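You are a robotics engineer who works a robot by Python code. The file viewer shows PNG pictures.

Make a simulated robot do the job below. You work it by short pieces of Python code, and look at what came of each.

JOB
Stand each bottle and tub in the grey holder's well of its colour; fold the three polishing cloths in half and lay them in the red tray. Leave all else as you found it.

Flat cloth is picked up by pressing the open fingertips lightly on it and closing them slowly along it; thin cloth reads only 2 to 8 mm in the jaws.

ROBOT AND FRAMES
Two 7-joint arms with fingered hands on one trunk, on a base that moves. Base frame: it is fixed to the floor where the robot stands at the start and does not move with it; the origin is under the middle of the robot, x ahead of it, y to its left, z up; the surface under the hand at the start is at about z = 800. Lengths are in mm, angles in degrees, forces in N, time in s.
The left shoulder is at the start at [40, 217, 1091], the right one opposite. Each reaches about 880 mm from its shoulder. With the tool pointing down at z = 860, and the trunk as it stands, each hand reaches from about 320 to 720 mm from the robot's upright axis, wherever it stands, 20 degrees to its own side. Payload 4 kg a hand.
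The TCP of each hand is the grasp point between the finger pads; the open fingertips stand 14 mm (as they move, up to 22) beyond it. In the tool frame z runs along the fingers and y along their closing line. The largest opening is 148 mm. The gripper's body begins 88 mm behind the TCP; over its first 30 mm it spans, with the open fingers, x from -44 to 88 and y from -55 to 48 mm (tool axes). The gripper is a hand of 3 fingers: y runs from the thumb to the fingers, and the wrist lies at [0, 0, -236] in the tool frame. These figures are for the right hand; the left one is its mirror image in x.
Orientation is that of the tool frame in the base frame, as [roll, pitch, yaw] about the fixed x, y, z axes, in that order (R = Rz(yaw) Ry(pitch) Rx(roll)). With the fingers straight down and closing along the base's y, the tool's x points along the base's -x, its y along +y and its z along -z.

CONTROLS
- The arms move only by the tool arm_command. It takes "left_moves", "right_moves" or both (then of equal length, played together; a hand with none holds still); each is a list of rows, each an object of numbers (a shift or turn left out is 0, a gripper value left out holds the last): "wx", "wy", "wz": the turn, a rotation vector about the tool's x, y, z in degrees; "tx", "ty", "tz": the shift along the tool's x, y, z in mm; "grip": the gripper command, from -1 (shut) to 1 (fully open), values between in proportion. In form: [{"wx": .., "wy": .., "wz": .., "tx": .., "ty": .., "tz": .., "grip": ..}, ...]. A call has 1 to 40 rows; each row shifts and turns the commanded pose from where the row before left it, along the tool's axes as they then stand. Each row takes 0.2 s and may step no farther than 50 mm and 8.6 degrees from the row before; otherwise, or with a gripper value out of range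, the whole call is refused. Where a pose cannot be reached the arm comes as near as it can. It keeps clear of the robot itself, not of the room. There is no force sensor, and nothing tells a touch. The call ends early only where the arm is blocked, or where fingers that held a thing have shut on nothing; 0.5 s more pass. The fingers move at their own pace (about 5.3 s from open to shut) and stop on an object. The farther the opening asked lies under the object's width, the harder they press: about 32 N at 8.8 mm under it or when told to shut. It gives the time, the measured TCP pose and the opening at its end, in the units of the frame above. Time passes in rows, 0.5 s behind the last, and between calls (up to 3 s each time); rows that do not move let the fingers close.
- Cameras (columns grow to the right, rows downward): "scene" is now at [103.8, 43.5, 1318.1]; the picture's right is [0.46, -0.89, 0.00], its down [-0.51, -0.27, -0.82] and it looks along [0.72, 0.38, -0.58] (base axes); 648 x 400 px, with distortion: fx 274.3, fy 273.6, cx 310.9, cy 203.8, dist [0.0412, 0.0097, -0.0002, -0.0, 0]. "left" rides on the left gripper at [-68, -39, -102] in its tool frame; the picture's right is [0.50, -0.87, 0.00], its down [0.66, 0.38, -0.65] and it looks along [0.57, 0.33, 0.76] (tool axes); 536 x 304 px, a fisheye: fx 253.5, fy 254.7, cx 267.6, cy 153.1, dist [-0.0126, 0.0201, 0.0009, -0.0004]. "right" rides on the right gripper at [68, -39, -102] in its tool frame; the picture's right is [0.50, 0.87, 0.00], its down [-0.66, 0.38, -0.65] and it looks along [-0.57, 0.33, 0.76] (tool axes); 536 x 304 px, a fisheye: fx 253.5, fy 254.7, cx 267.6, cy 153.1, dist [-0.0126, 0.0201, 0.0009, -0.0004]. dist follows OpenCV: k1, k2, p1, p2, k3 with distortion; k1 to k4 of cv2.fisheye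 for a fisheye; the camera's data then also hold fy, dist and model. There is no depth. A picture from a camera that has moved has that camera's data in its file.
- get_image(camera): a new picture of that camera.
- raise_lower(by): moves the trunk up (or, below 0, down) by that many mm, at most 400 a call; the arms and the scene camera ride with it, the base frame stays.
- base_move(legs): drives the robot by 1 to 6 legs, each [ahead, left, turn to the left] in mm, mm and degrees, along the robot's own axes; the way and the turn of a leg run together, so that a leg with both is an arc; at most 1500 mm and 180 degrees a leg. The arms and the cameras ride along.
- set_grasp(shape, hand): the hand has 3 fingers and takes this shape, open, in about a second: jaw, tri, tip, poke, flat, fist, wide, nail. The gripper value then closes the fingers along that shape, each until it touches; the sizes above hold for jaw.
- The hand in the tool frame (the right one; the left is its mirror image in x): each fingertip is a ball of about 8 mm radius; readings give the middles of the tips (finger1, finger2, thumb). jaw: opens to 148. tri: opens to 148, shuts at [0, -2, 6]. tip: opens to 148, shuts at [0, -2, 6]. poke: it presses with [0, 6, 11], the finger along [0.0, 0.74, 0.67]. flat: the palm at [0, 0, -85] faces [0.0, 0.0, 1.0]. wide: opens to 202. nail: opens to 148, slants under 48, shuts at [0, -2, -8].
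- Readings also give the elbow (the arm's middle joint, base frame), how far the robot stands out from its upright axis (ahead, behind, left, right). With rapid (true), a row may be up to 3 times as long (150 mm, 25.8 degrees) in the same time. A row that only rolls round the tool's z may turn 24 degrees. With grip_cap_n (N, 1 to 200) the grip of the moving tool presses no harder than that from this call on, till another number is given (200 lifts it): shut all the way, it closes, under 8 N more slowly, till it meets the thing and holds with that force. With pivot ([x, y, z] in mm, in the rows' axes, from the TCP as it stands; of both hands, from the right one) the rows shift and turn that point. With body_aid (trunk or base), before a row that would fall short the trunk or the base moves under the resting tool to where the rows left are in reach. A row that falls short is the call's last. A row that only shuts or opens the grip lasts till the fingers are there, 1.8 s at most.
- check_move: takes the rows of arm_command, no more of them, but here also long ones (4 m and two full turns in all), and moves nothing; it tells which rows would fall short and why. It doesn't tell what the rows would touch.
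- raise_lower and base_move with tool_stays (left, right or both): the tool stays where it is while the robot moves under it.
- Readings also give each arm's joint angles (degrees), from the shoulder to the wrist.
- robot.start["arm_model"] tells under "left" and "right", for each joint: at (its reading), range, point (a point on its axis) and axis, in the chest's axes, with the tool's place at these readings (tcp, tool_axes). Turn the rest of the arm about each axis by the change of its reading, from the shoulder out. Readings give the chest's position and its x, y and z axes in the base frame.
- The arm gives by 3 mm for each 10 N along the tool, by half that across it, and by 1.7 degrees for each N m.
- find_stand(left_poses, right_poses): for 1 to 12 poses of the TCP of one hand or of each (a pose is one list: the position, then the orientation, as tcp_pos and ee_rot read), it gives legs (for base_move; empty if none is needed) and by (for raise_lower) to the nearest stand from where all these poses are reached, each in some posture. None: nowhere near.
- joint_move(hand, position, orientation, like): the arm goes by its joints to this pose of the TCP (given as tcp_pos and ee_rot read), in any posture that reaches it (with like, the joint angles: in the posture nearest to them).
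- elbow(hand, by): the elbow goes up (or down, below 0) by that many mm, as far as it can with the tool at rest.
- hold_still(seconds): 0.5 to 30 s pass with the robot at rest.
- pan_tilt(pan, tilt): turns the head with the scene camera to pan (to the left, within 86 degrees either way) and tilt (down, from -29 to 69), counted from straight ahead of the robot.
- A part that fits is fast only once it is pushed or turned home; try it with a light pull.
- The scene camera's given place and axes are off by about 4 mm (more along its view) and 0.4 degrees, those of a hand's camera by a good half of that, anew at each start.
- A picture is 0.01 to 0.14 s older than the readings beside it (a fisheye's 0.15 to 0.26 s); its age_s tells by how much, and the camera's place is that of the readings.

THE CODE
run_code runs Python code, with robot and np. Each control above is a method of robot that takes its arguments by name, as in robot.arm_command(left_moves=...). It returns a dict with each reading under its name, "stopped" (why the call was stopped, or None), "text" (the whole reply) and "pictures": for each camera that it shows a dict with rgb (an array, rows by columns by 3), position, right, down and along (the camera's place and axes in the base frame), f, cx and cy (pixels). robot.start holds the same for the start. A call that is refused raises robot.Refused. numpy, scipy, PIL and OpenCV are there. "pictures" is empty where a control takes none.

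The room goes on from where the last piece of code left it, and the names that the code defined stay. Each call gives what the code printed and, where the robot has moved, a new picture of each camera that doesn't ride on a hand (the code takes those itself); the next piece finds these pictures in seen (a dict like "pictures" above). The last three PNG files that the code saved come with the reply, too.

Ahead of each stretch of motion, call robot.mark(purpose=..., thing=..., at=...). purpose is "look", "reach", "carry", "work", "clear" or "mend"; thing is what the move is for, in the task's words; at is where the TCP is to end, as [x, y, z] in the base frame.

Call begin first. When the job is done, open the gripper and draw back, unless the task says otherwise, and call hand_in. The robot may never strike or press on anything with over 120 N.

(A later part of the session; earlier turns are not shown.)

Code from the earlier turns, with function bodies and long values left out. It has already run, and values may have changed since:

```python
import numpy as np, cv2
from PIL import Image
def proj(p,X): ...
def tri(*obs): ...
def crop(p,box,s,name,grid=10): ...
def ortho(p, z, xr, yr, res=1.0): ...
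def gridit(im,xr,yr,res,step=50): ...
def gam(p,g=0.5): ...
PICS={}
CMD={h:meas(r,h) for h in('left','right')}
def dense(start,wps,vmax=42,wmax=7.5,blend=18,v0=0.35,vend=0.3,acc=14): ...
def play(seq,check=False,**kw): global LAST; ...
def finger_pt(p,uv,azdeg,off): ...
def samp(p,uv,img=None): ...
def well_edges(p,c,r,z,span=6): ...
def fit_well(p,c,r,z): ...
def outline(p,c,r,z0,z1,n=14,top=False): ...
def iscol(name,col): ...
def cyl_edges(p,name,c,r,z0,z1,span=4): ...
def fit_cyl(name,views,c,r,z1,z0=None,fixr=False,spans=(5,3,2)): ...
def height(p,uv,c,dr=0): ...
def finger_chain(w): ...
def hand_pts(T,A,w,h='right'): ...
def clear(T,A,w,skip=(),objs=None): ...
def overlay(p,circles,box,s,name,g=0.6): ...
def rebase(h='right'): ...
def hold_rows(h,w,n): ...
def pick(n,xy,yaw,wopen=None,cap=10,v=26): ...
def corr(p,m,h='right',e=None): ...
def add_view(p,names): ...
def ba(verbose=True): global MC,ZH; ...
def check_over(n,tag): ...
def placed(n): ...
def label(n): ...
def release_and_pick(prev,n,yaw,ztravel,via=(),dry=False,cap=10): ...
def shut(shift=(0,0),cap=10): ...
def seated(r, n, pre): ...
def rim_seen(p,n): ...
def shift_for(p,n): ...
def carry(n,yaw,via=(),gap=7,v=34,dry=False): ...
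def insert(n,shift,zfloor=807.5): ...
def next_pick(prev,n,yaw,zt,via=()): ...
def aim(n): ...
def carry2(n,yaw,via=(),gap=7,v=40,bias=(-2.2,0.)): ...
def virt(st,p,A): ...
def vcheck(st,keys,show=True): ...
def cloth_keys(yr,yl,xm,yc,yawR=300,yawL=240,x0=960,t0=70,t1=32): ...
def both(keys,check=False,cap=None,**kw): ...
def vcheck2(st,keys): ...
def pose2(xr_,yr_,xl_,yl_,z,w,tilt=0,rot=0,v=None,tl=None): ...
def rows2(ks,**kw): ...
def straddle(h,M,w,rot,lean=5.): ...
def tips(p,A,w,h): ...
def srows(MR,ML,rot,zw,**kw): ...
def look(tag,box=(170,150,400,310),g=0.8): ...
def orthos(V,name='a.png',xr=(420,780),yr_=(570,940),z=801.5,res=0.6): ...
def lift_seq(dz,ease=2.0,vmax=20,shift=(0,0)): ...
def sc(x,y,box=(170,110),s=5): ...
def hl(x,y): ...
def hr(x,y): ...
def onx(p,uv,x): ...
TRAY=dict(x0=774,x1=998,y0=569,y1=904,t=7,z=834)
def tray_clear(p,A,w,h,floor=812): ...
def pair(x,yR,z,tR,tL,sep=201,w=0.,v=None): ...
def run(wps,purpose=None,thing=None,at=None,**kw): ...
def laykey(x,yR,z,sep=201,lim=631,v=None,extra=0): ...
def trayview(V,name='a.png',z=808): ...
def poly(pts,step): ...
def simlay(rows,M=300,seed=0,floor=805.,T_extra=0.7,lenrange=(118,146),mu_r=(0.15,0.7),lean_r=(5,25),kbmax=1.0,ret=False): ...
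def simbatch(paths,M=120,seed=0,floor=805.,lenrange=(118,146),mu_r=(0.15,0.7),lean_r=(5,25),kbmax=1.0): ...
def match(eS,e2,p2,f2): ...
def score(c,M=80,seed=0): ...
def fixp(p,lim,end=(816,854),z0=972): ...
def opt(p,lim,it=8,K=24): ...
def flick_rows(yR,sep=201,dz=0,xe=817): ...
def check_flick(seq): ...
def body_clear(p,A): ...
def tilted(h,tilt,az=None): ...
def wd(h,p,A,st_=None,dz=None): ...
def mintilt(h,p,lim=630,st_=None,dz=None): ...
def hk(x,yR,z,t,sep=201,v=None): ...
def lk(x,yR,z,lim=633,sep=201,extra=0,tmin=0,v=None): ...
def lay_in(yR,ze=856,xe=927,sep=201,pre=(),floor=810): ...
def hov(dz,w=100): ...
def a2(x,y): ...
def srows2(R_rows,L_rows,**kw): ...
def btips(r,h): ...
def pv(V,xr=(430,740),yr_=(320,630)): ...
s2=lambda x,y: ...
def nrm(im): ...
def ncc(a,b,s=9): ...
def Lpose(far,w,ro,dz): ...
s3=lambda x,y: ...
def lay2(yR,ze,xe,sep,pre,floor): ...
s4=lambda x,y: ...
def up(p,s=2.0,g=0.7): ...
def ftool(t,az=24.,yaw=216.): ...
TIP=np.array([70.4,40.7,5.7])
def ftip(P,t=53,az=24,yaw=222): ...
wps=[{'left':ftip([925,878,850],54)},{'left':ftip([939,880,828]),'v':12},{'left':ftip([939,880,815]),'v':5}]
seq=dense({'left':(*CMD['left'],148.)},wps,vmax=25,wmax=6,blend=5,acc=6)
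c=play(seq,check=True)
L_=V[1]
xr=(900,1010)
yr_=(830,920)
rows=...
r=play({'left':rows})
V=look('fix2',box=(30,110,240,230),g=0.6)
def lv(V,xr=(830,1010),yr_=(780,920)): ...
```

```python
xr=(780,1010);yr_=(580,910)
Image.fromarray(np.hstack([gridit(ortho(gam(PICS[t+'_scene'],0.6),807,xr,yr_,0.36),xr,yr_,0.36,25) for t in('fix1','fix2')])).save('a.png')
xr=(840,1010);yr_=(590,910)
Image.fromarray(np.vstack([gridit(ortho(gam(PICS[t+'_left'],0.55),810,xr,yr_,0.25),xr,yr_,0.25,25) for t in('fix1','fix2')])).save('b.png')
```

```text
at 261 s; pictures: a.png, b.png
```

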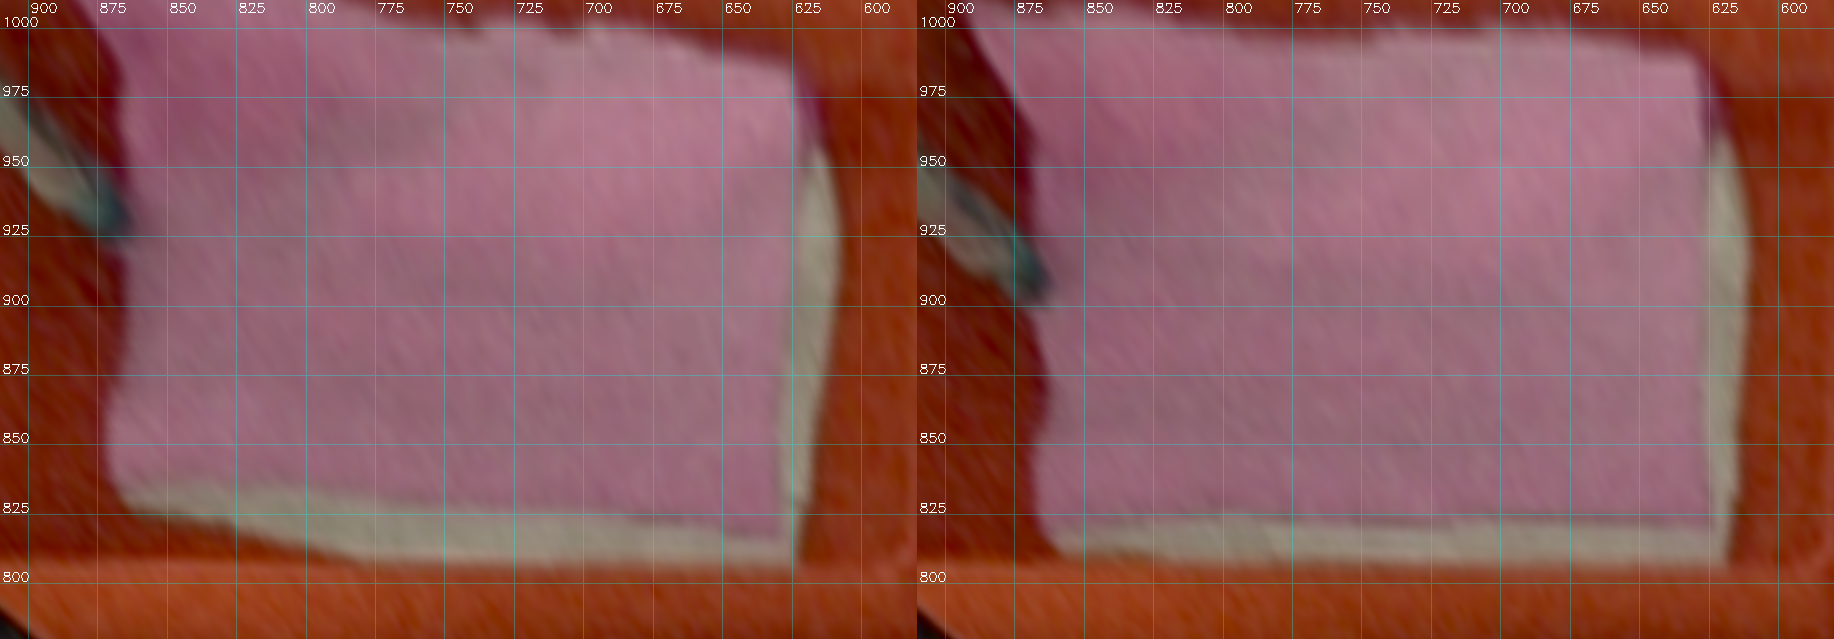

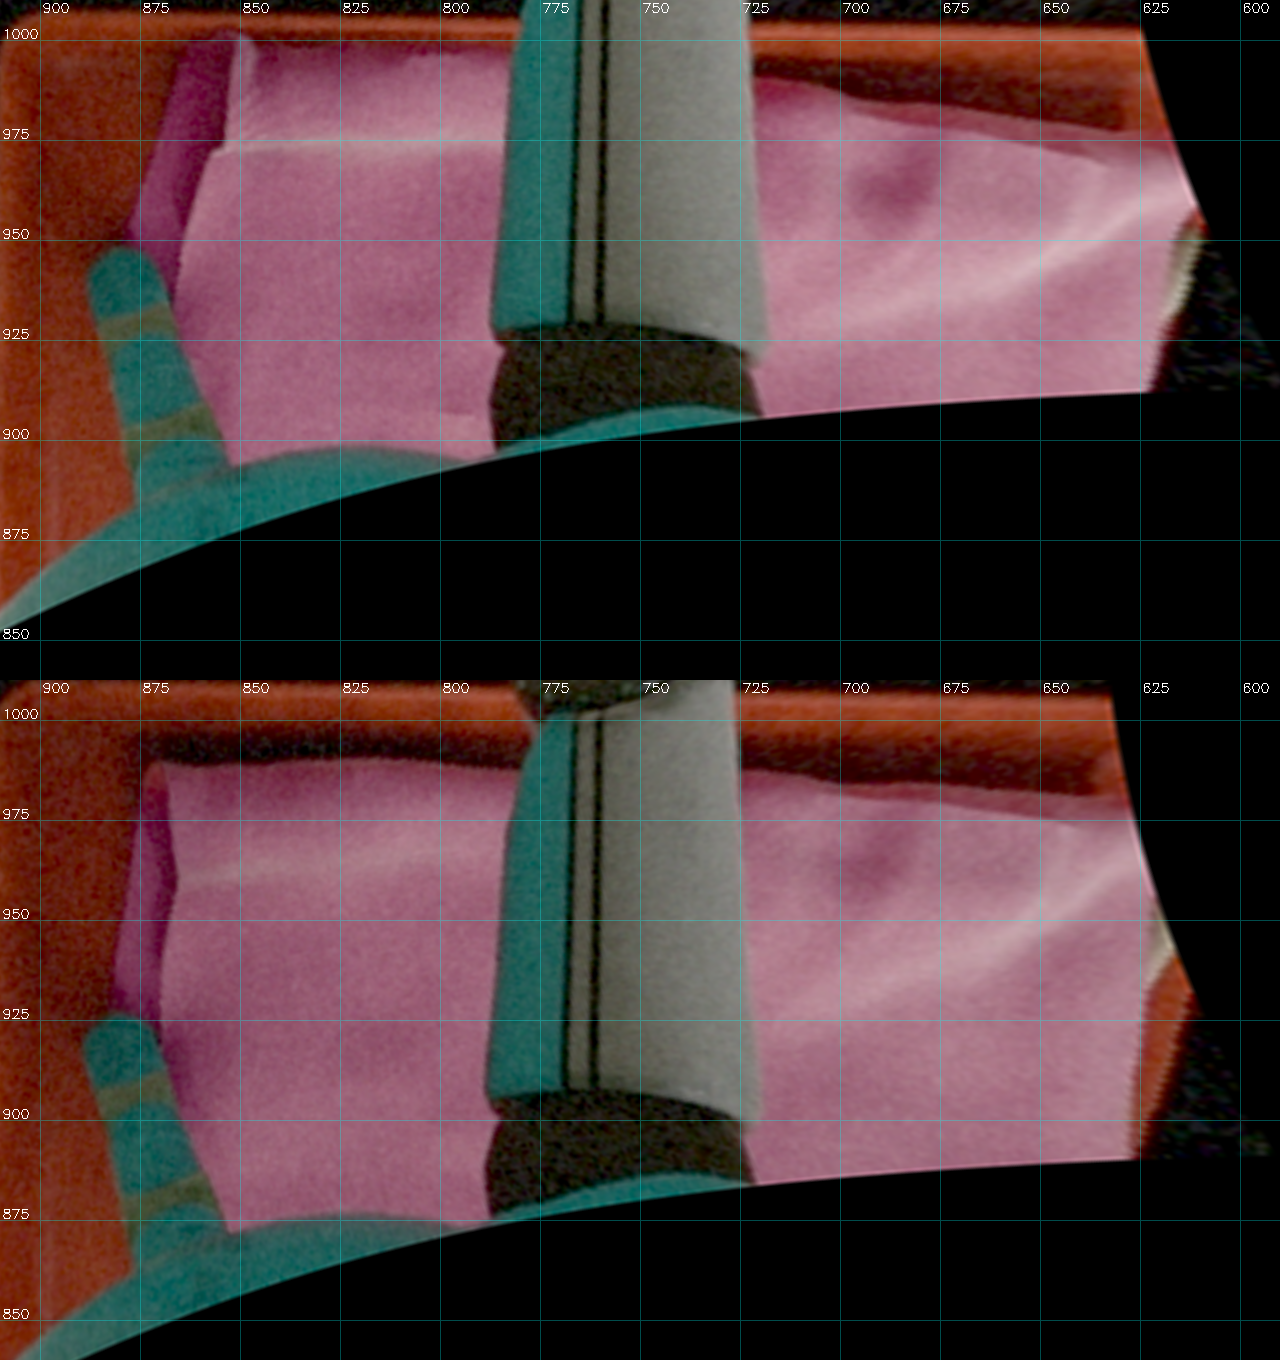

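```python
def tipsT(w,h):
    r_=w/2+8;s=1 if h=='right' else -1
    return np.array([[s*r_*np.cos(a),r_*np.sin(a),6] for a in np.radians([30,150,270])])
def two(h,M,w,idx,t,az,yaw):
    A=ftool(t,az,yaw);return (np.array(M,float)-A@tipsT(w,h)[list(idx)].mean(0),A,float(w))
hook=lambda x,z,t=17: two('left',[x,738,z],148,(0,1),t,0,270)
p,A,_=hook(791,824);print(p,tips(p,A,148,'left'))
wps=[{'left':ftip([917,879,822]),'v':8},{'left':ftip([895,865,875],48)},{'left':hook(805,880,20)},{'left':hook(792,850),'v':18},{'left':hook(792,825),'v':8}]
seq=dense({'left':(*CMD['left'],148.)},wps,vmax=34,wmax=7,blend=6,acc=8)
print([tray_clear(p,A,w,'left',790) for p,A,w in seq['left']],[round(tips(p,A,w,'left')[:,2].min()) for p,A,w in seq['left']])
c=play(seq,check=True)
```

```text
[828.45426477 738.         841.72506843] [[791.  809.  824. ]
 [791.  667.  824. ]
 [908.6 738.  860. ]]
[12.7, 14.7, 19.4, 35.2, 54.6, 71.0, 70.2, 70.2, 62.8, 55.4, 49.7, 45.8, 43.8, 39.9, 25.5, 14.1, 7.7, 4.0, 2.4, 1.3] [817, 826, 841, 863, 873, 872, 871, 871, 871, 873, 874, 876, 878, 877, 864, 853, 845, 838, 830, 825]
20 rows; every row is in reach
left fingertips at the last pose, as now bent (base frame): [[793.0, 808.0, 826.0], [794.0, 667.0, 826.0], [910.0, 737.0, 862.0]]
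at 261 s; pictures: scene
```

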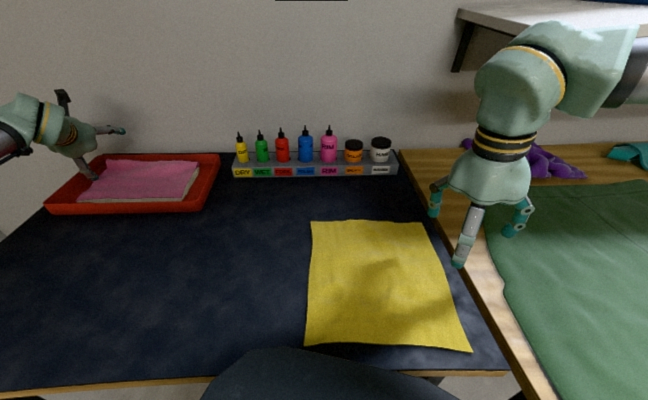

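```python
wps=[{'left':ftip([917,879,822]),'v':8},{'left':ftip([895,865,875],48)},{'left':hook(810,875,20)},{'left':hook(798,848),'v':18},{'left':hook(796,825),'v':10}]
seq=dense({'left':(*CMD['left'],148.)},wps,vmax=34,wmax=7,blend=6,acc=8)
robot.mark(purpose='mend',thing='red tray (drawn closer to even up the pink cloth)',at=[float(x) for x in seq['left'][-1][0]])
r=play(seq);print(btips(r,'left'))
V=look('hook',box=(20,60,260,230),g=0.6)
xr=(740,1020);yr_=(550,930)
Image.fromarray(np.hstack([gridit(ortho(gam(p,0.55),834,xr,yr_,0.4),xr,yr_,0.4,25) for p in (V[1],V[0])])).save('c.png')
```

```text
t 265.1 19 rows left at [833.5 736.9 843.6] off [ 0.  -1.1  0.9] ang [ 0.1 -0.2 -0. ] w 147.7 q [98, 69, -92, 77, -124, 96, -7] elb [492.0, 812.0, 1041.0] chest [169.1, 332.7, 1017.8]
[[797.1, 808.2, 825.2], [795.9, 665.9, 825.8], [913.4, 737.6, 861.6]]
at 265 s; pictures: scene, b.png, a.png, c.png
```

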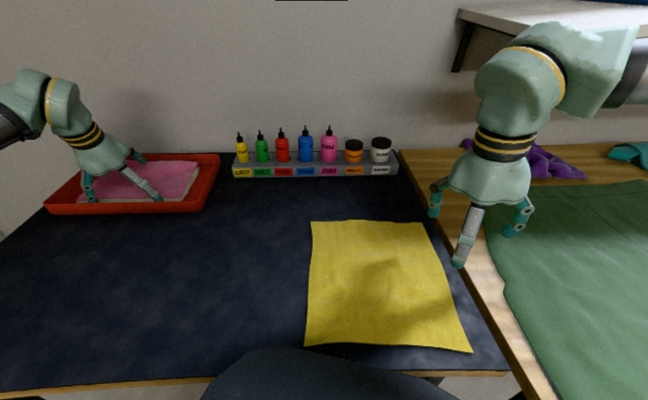

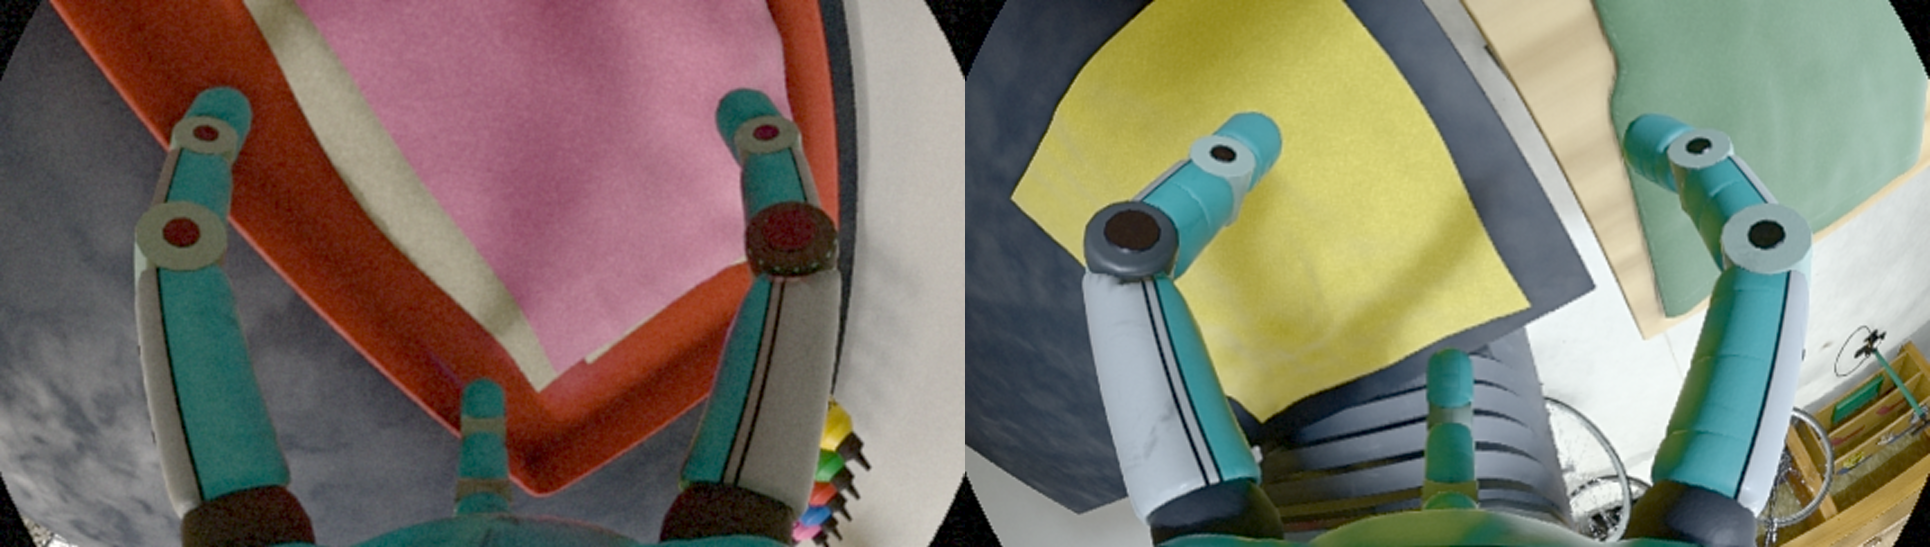

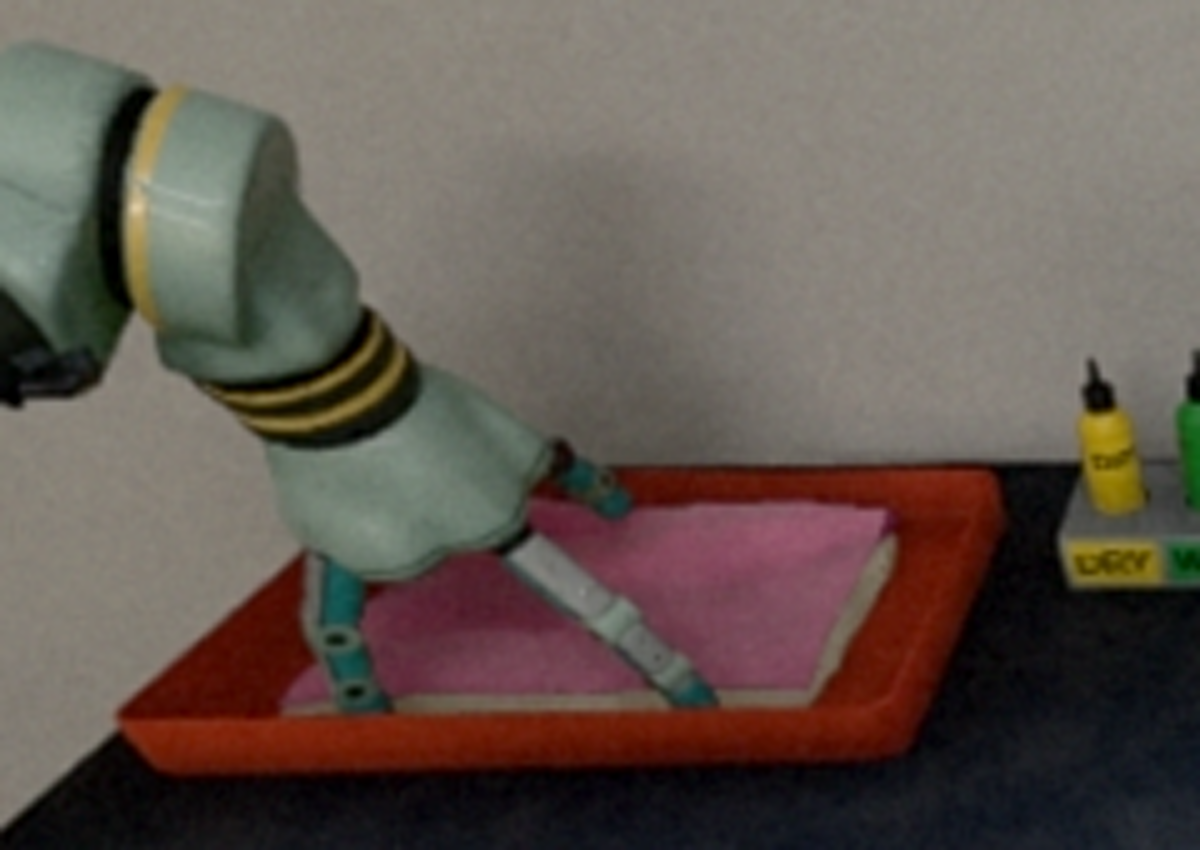

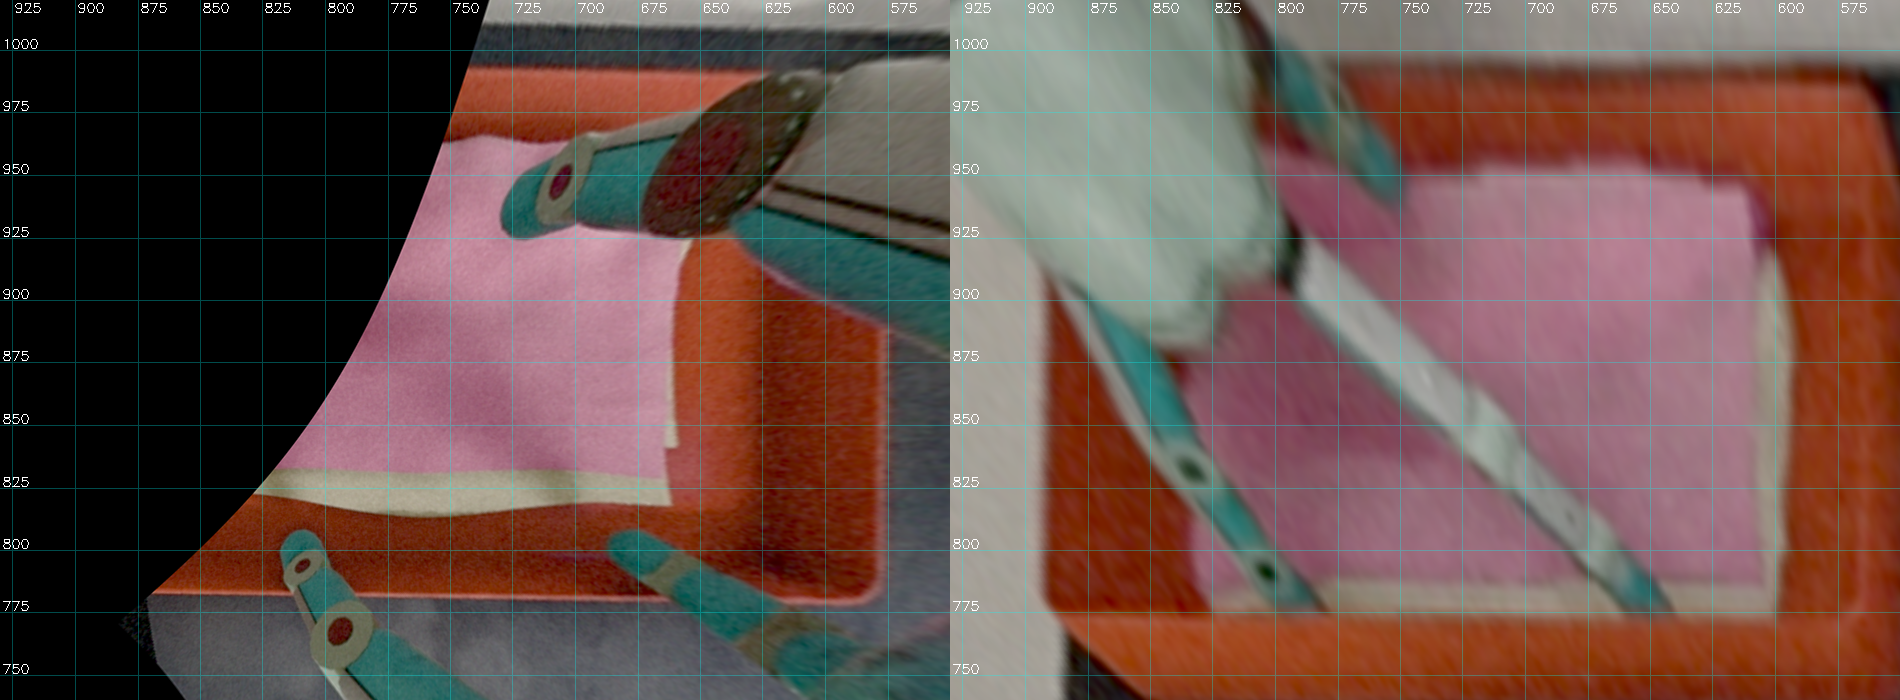

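```python
seq=dense({'left':(*CMD['left'],148.)},[{'left':hook(788,825),'v':4},{'left':hook(654,825)}],vmax=15,wmax=7,blend=0,acc=3)
robot.mark(purpose='mend',thing='red tray (drawn closer to even up the pink cloth)',at=[float(x) for x in seq['left'][-1][0]])
r=play(seq);print(btips(r,'left'))
V=look('hook2',box=(0,60,260,280),g=0.6)
xr=(600,880);yr_=(550,930)
Image.fromarray(np.hstack([gridit(ortho(gam(p,0.55),834,xr,yr_,0.4),xr,yr_,0.4,25) for p in (V[1],V[0])])).save('c.png')
```

```text
t 268.7 15 rows left at [690.8 736.3 842.9] off [-0.7 -1.7  0.2] ang [ 0.1 -0.1 -0. ] w 147.7 q [99, 89, -89, 112, -129, 103, 5] elb [381.0, 877.0, 1025.0] chest [168.4, 332.9, 1017.8]
[[652.8, 807.3, 825.5], [651.4, 664.8, 826.3], [770.8, 737.0, 860.8]]
at 269 s; pictures: scene, b.png, a.png, c.png
```

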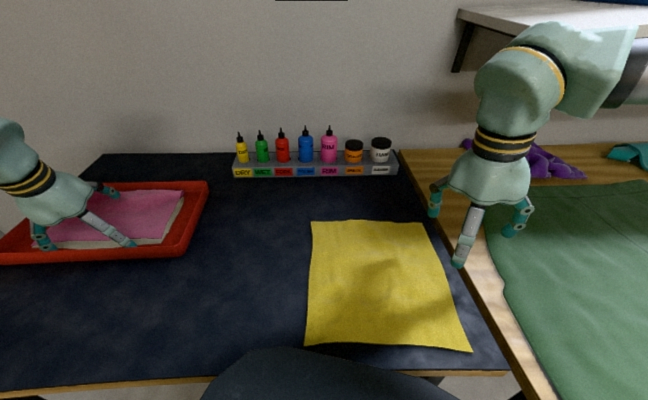

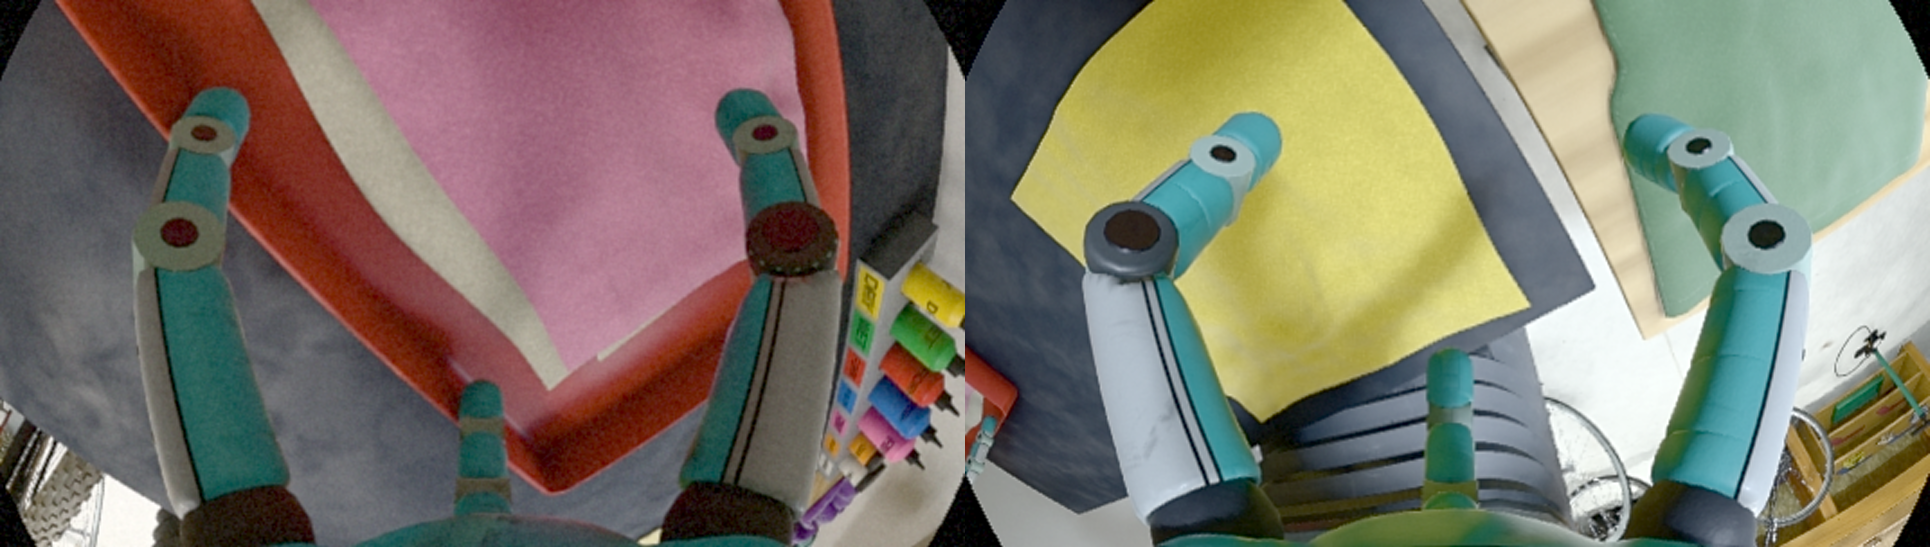

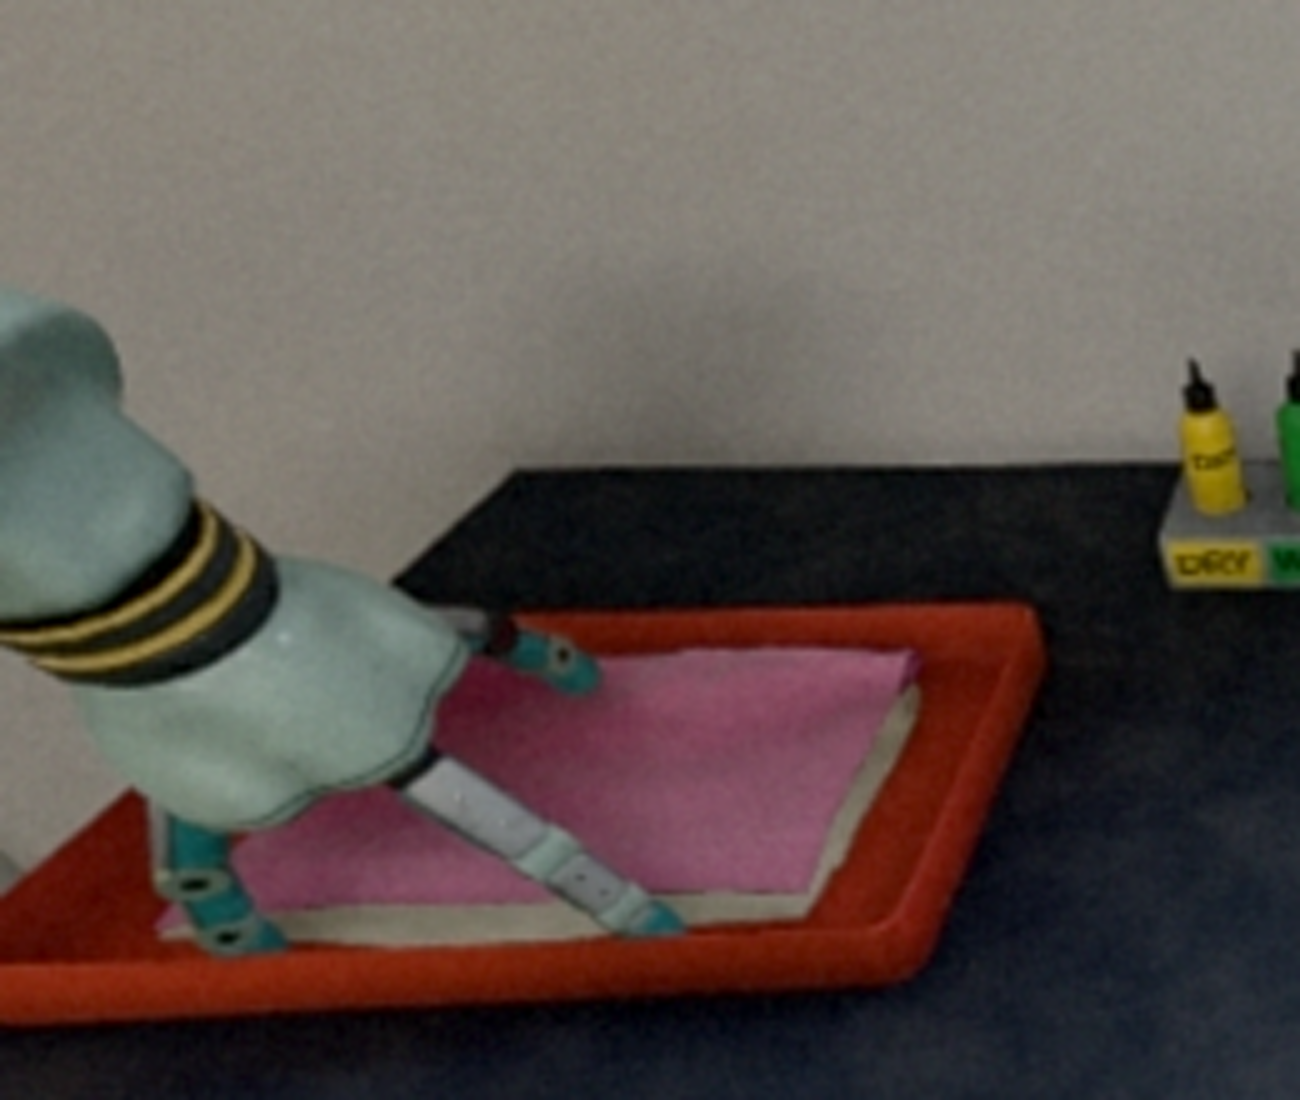

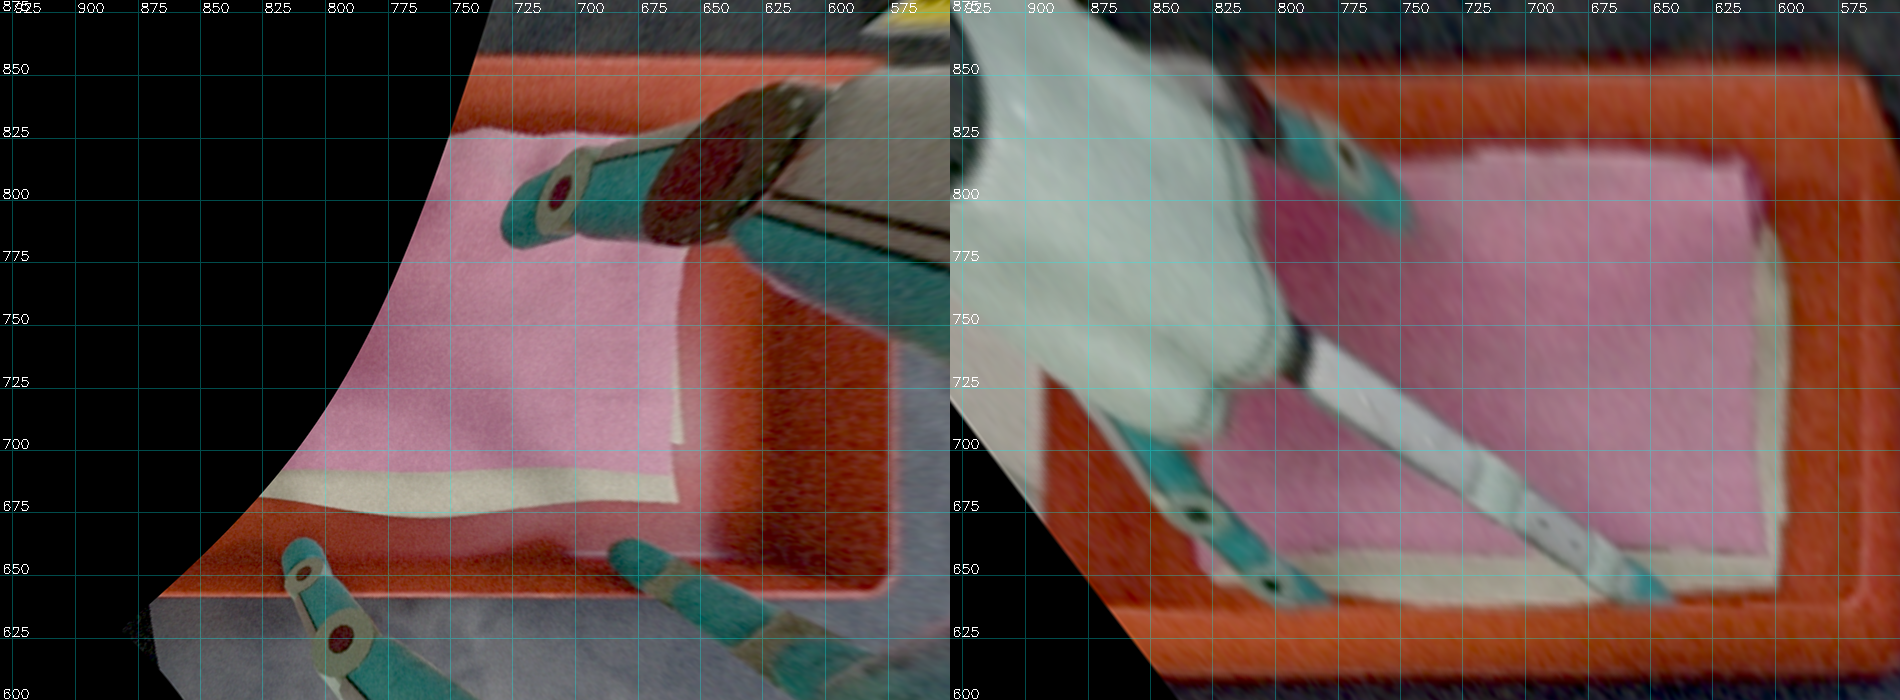

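```python
def cl(M,w,ro=8,t=11): return two('left',M,w,(0,2),t,270+ro,300+ro)
p,A,w=cl([741,872,840],76);print(p,tips(p,A,w,'left'),wd('left',p,A))
h0=hook(660,850);h1=hook(668,872,14)
wps=[{'left':(h0[0],h0[1],140.),'v':14},{'left':(h1[0]+[0,20,0],h1[1],125.)},{'left':cl([738,868,868],80)},{'left':cl([741,872,838],76),'v':14}]
seq=dense({'left':(*CMD['left'],148.)},wps,vmax=24,wmax=6,blend=8,acc=8)
TRAY.update(x0=641,x1=861,y0=568,y1=907,t=4)
print([tray_clear(p,A,w,'left',790) for p,A,w in seq['left']],[round(w) for p,A,w in seq['left']])
c=play(seq,check=True)
if 'every row is in reach' in c['text']:
    robot.mark(purpose='mend',thing='pink polishing cloth',at=[float(x) for x in seq['left'][-1][0]])
    r=play(seq);print(btips(r,'left'))
    V=look('fix3',box=(0,60,260,280),g=0.6)
    lv(V,(660,870),(760,920))
```

```text
[743.9828374  850.77600906 850.27836999] [[701.6 866.5 840. ]
 [750.4 804.9 853.2]
 [780.4 877.5 840. ]] 607.5277116820025
[0.1, 8.3, 20.9, 35.7, 37.2, 37.2, 38.0, 39.6, 42.1, 45.4, 40.5, 31.7, 22.5, 16.4, 13.5] [146, 142, 135, 125, 119, 113, 107, 101, 95, 89, 83, 80, 78, 77, 76]
15 rows; every row is in reach
left fingertips at the last pose, as now bent (base frame): [[668.0, 878.0, 835.0], [755.0, 769.0, 860.0], [810.0, 898.0, 835.0]]
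t 272.2 15 rows left at [743.9 849.5 849.1] off [-0.1 -1.3  0.8] ang [-0.2  0.1  0. ] w 75.9 q [99, 74, -90, 54, -124, 122, -9] elb [463.0, 834.0, 1042.0] chest [168.9, 333.1, 1020.0]
[[702.0, 864.8, 838.5], [750.4, 804.3, 852.4], [779.9, 876.4, 838.2]]
at 272 s; pictures: scene, b.png, a.png, c.png
```

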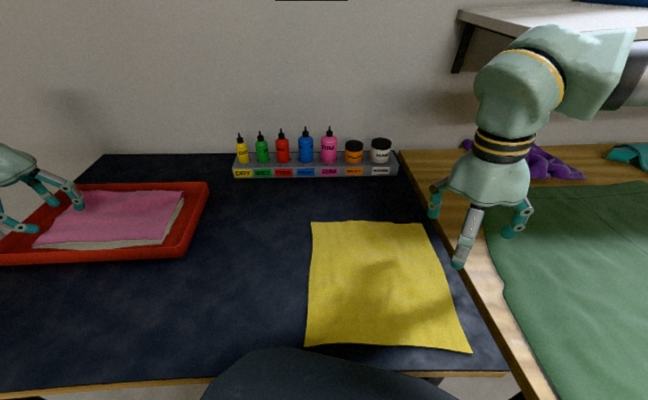

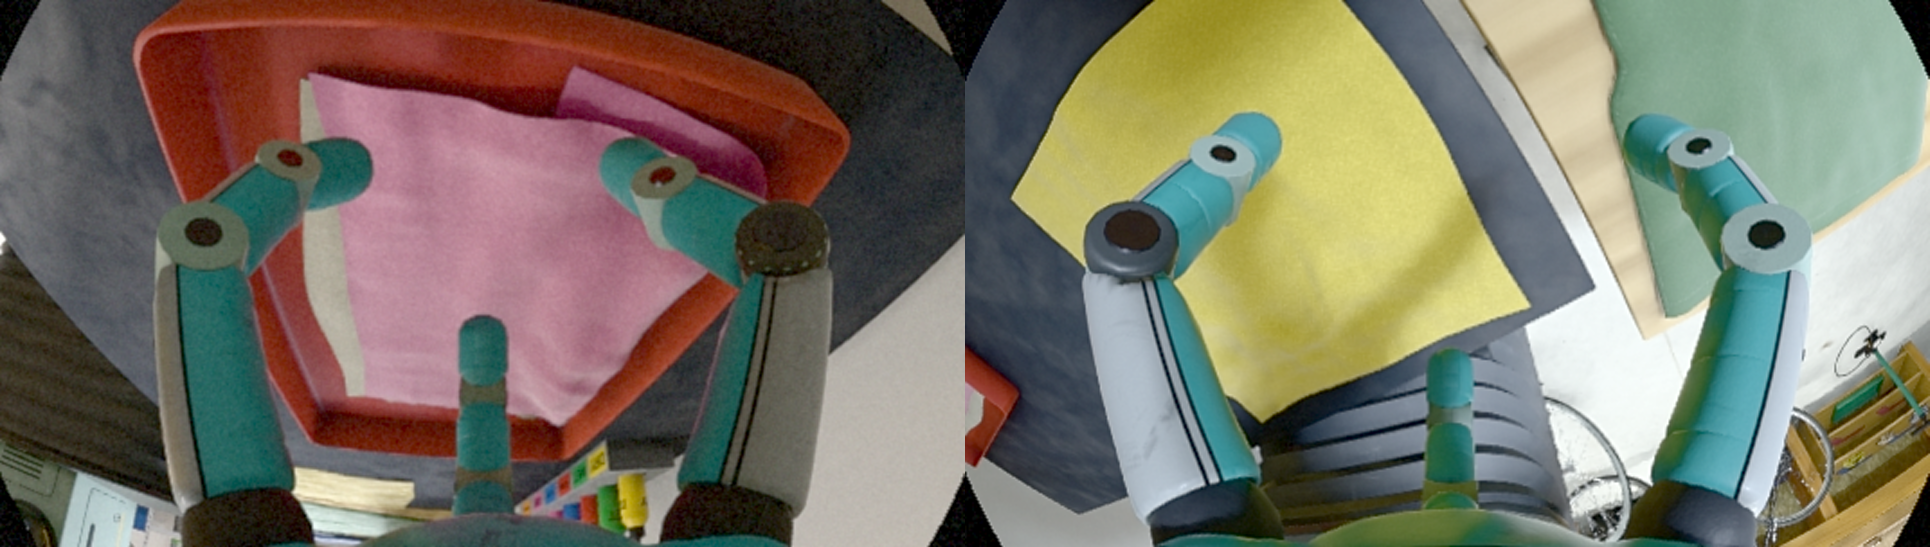

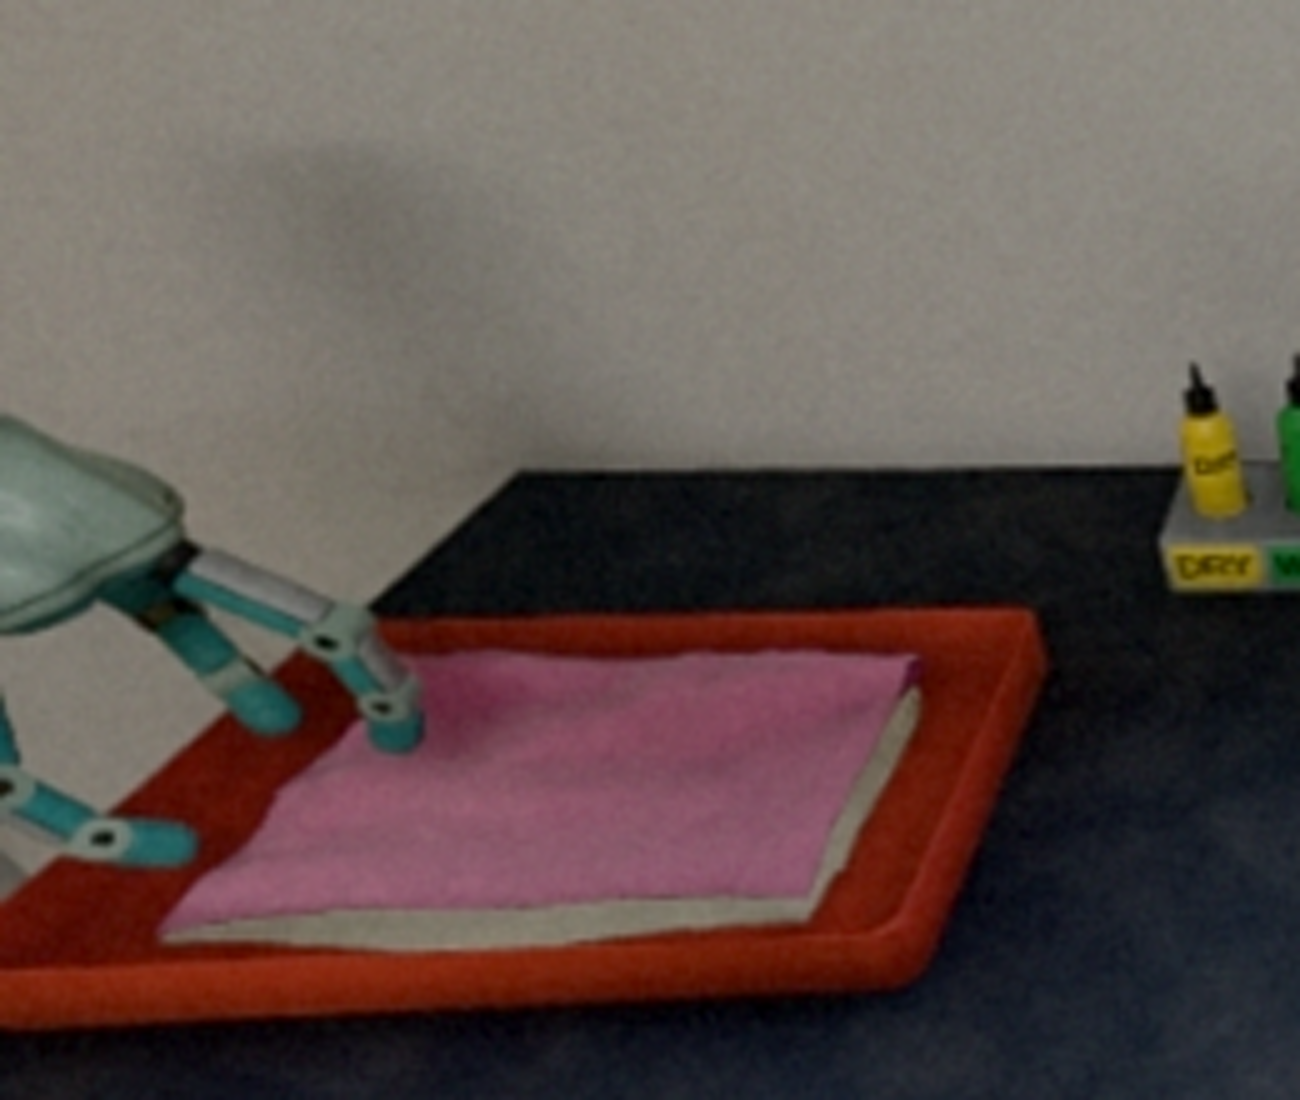

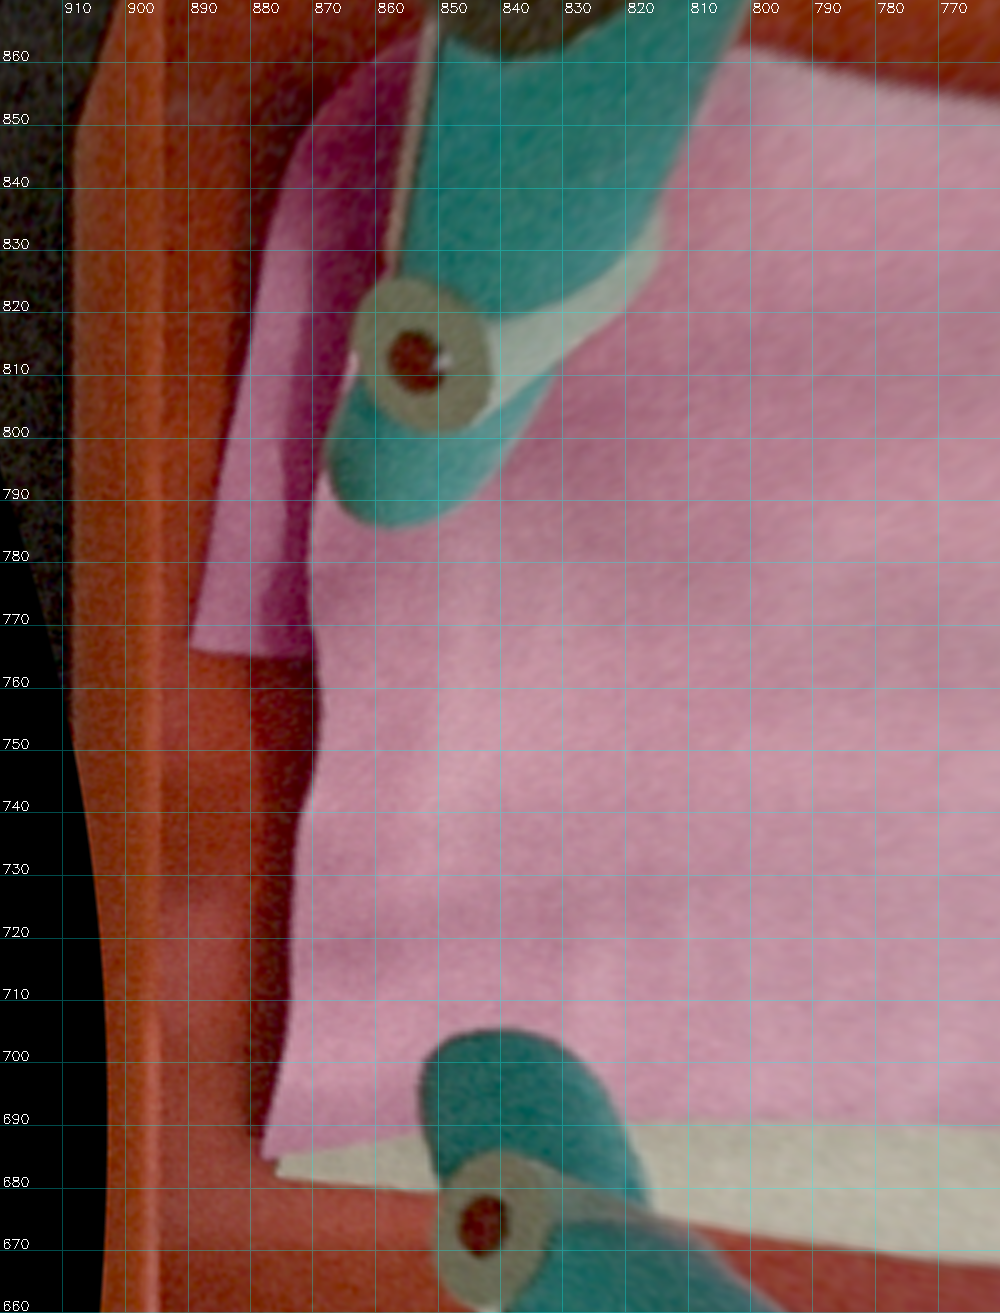

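```python
def tp2(h,N,F,iN,iF,lean,side):
    """pose with fingertips iN at N and iF at F; the third finger lies to 'side' (+1 left of N->F, -1 right) raised by lean"""
    N=np.array(N,float);F=np.array(F,float);sp=np.linalg.norm(F-N);w=2*(sp/np.sqrt(3)-8);T=tipsT(w,h);k=3-iN-iF
    a=(T[iF]-T[iN])/sp;b=T[k]-(T[iN]+T[iF])/2;b/=np.linalg.norm(b)
    u=(F-N)/sp;v=np.cross([0,0,1.],u)*side;v/=np.linalg.norm(v);n=np.cross(u,v)*side;v=v*np.cos(np.radians(lean))+n*np.sin(np.radians(lean))
    A=np.c_[u,v,np.cross(u,v)]@np.c_[a,b,np.cross(a,b)].T
    assert A[2,2]<0
    return ((N+F)/2-A@((T[iN]+T[iF])/2),A,w)
Npin=np.array([698.,869.5,811.2]);F0=np.array([781.,881.5,810.4])
fx=lambda F,dz=0: tp2('left',Npin+[0,0,dz],np.array(F,float)+[0,0,dz],0,2,11,-1)
rows=[fx(F0,dz) for dz in (22,15,9,5,2.5,0.8,0)]+[fx(F0+[-dx,dx*0.08,0]) for dx in (3.5,7,10.5,14,17.5,21,24.5)]
print([round(x[2],1) for x in rows],[tray_clear(p,A,w,'left',790) for p,A,w in rows])
c=play({'left':rows},check=True)
if 'every row is in reach' in c['text']:
    robot.mark(purpose='mend',thing='pink polishing cloth',at=[float(x) for x in rows[-1][0]])
    r=play({'left':rows},grip_cap_n=20);print(btips(r,'left'))
    V=look('fix4',box=(0,100,240,280),g=0.6)
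    lv(V,(660,870),(760,920))
```

```text
[np.float64(80.8), np.float64(80.8), np.float64(80.8), np.float64(80.8), np.float64(80.8), np.float64(80.8), np.float64(80.8), np.float64(76.9), np.float64(73.0), np.float64(69.0), np.float64(65.1), np.float64(61.2), np.float64(57.3), np.float64(53.5)] [7.3, 3.9, 0.7, -0.8, -1.2, -1.9, -2.2, -2.9, -3.7, -4.5, -5.3, -6.0, -6.8, -7.6]
14 rows; every row is in reach
left fingertips at the last pose, as now bent (base frame): [[688.0, 872.0, 811.0], [743.0, 815.0, 823.0], [765.0, 890.0, 810.0]]
t 275.6 14 rows left at [730.9 859.9 820.4] off [-0.2 -1.1  0.4] ang [-0.  -0.2 -0.2] w 42.3 q [94, 78, -87, 58, -120, 116, 0] elb [446.0, 846.0, 1029.0] chest [168.9, 333.3, 1020.0]
[[712.1, 864.7, 816.7], [735.6, 840.6, 823.0], [749.3, 876.0, 814.2]]
at 276 s; pictures: scene, b.png, a.png, c.png
```

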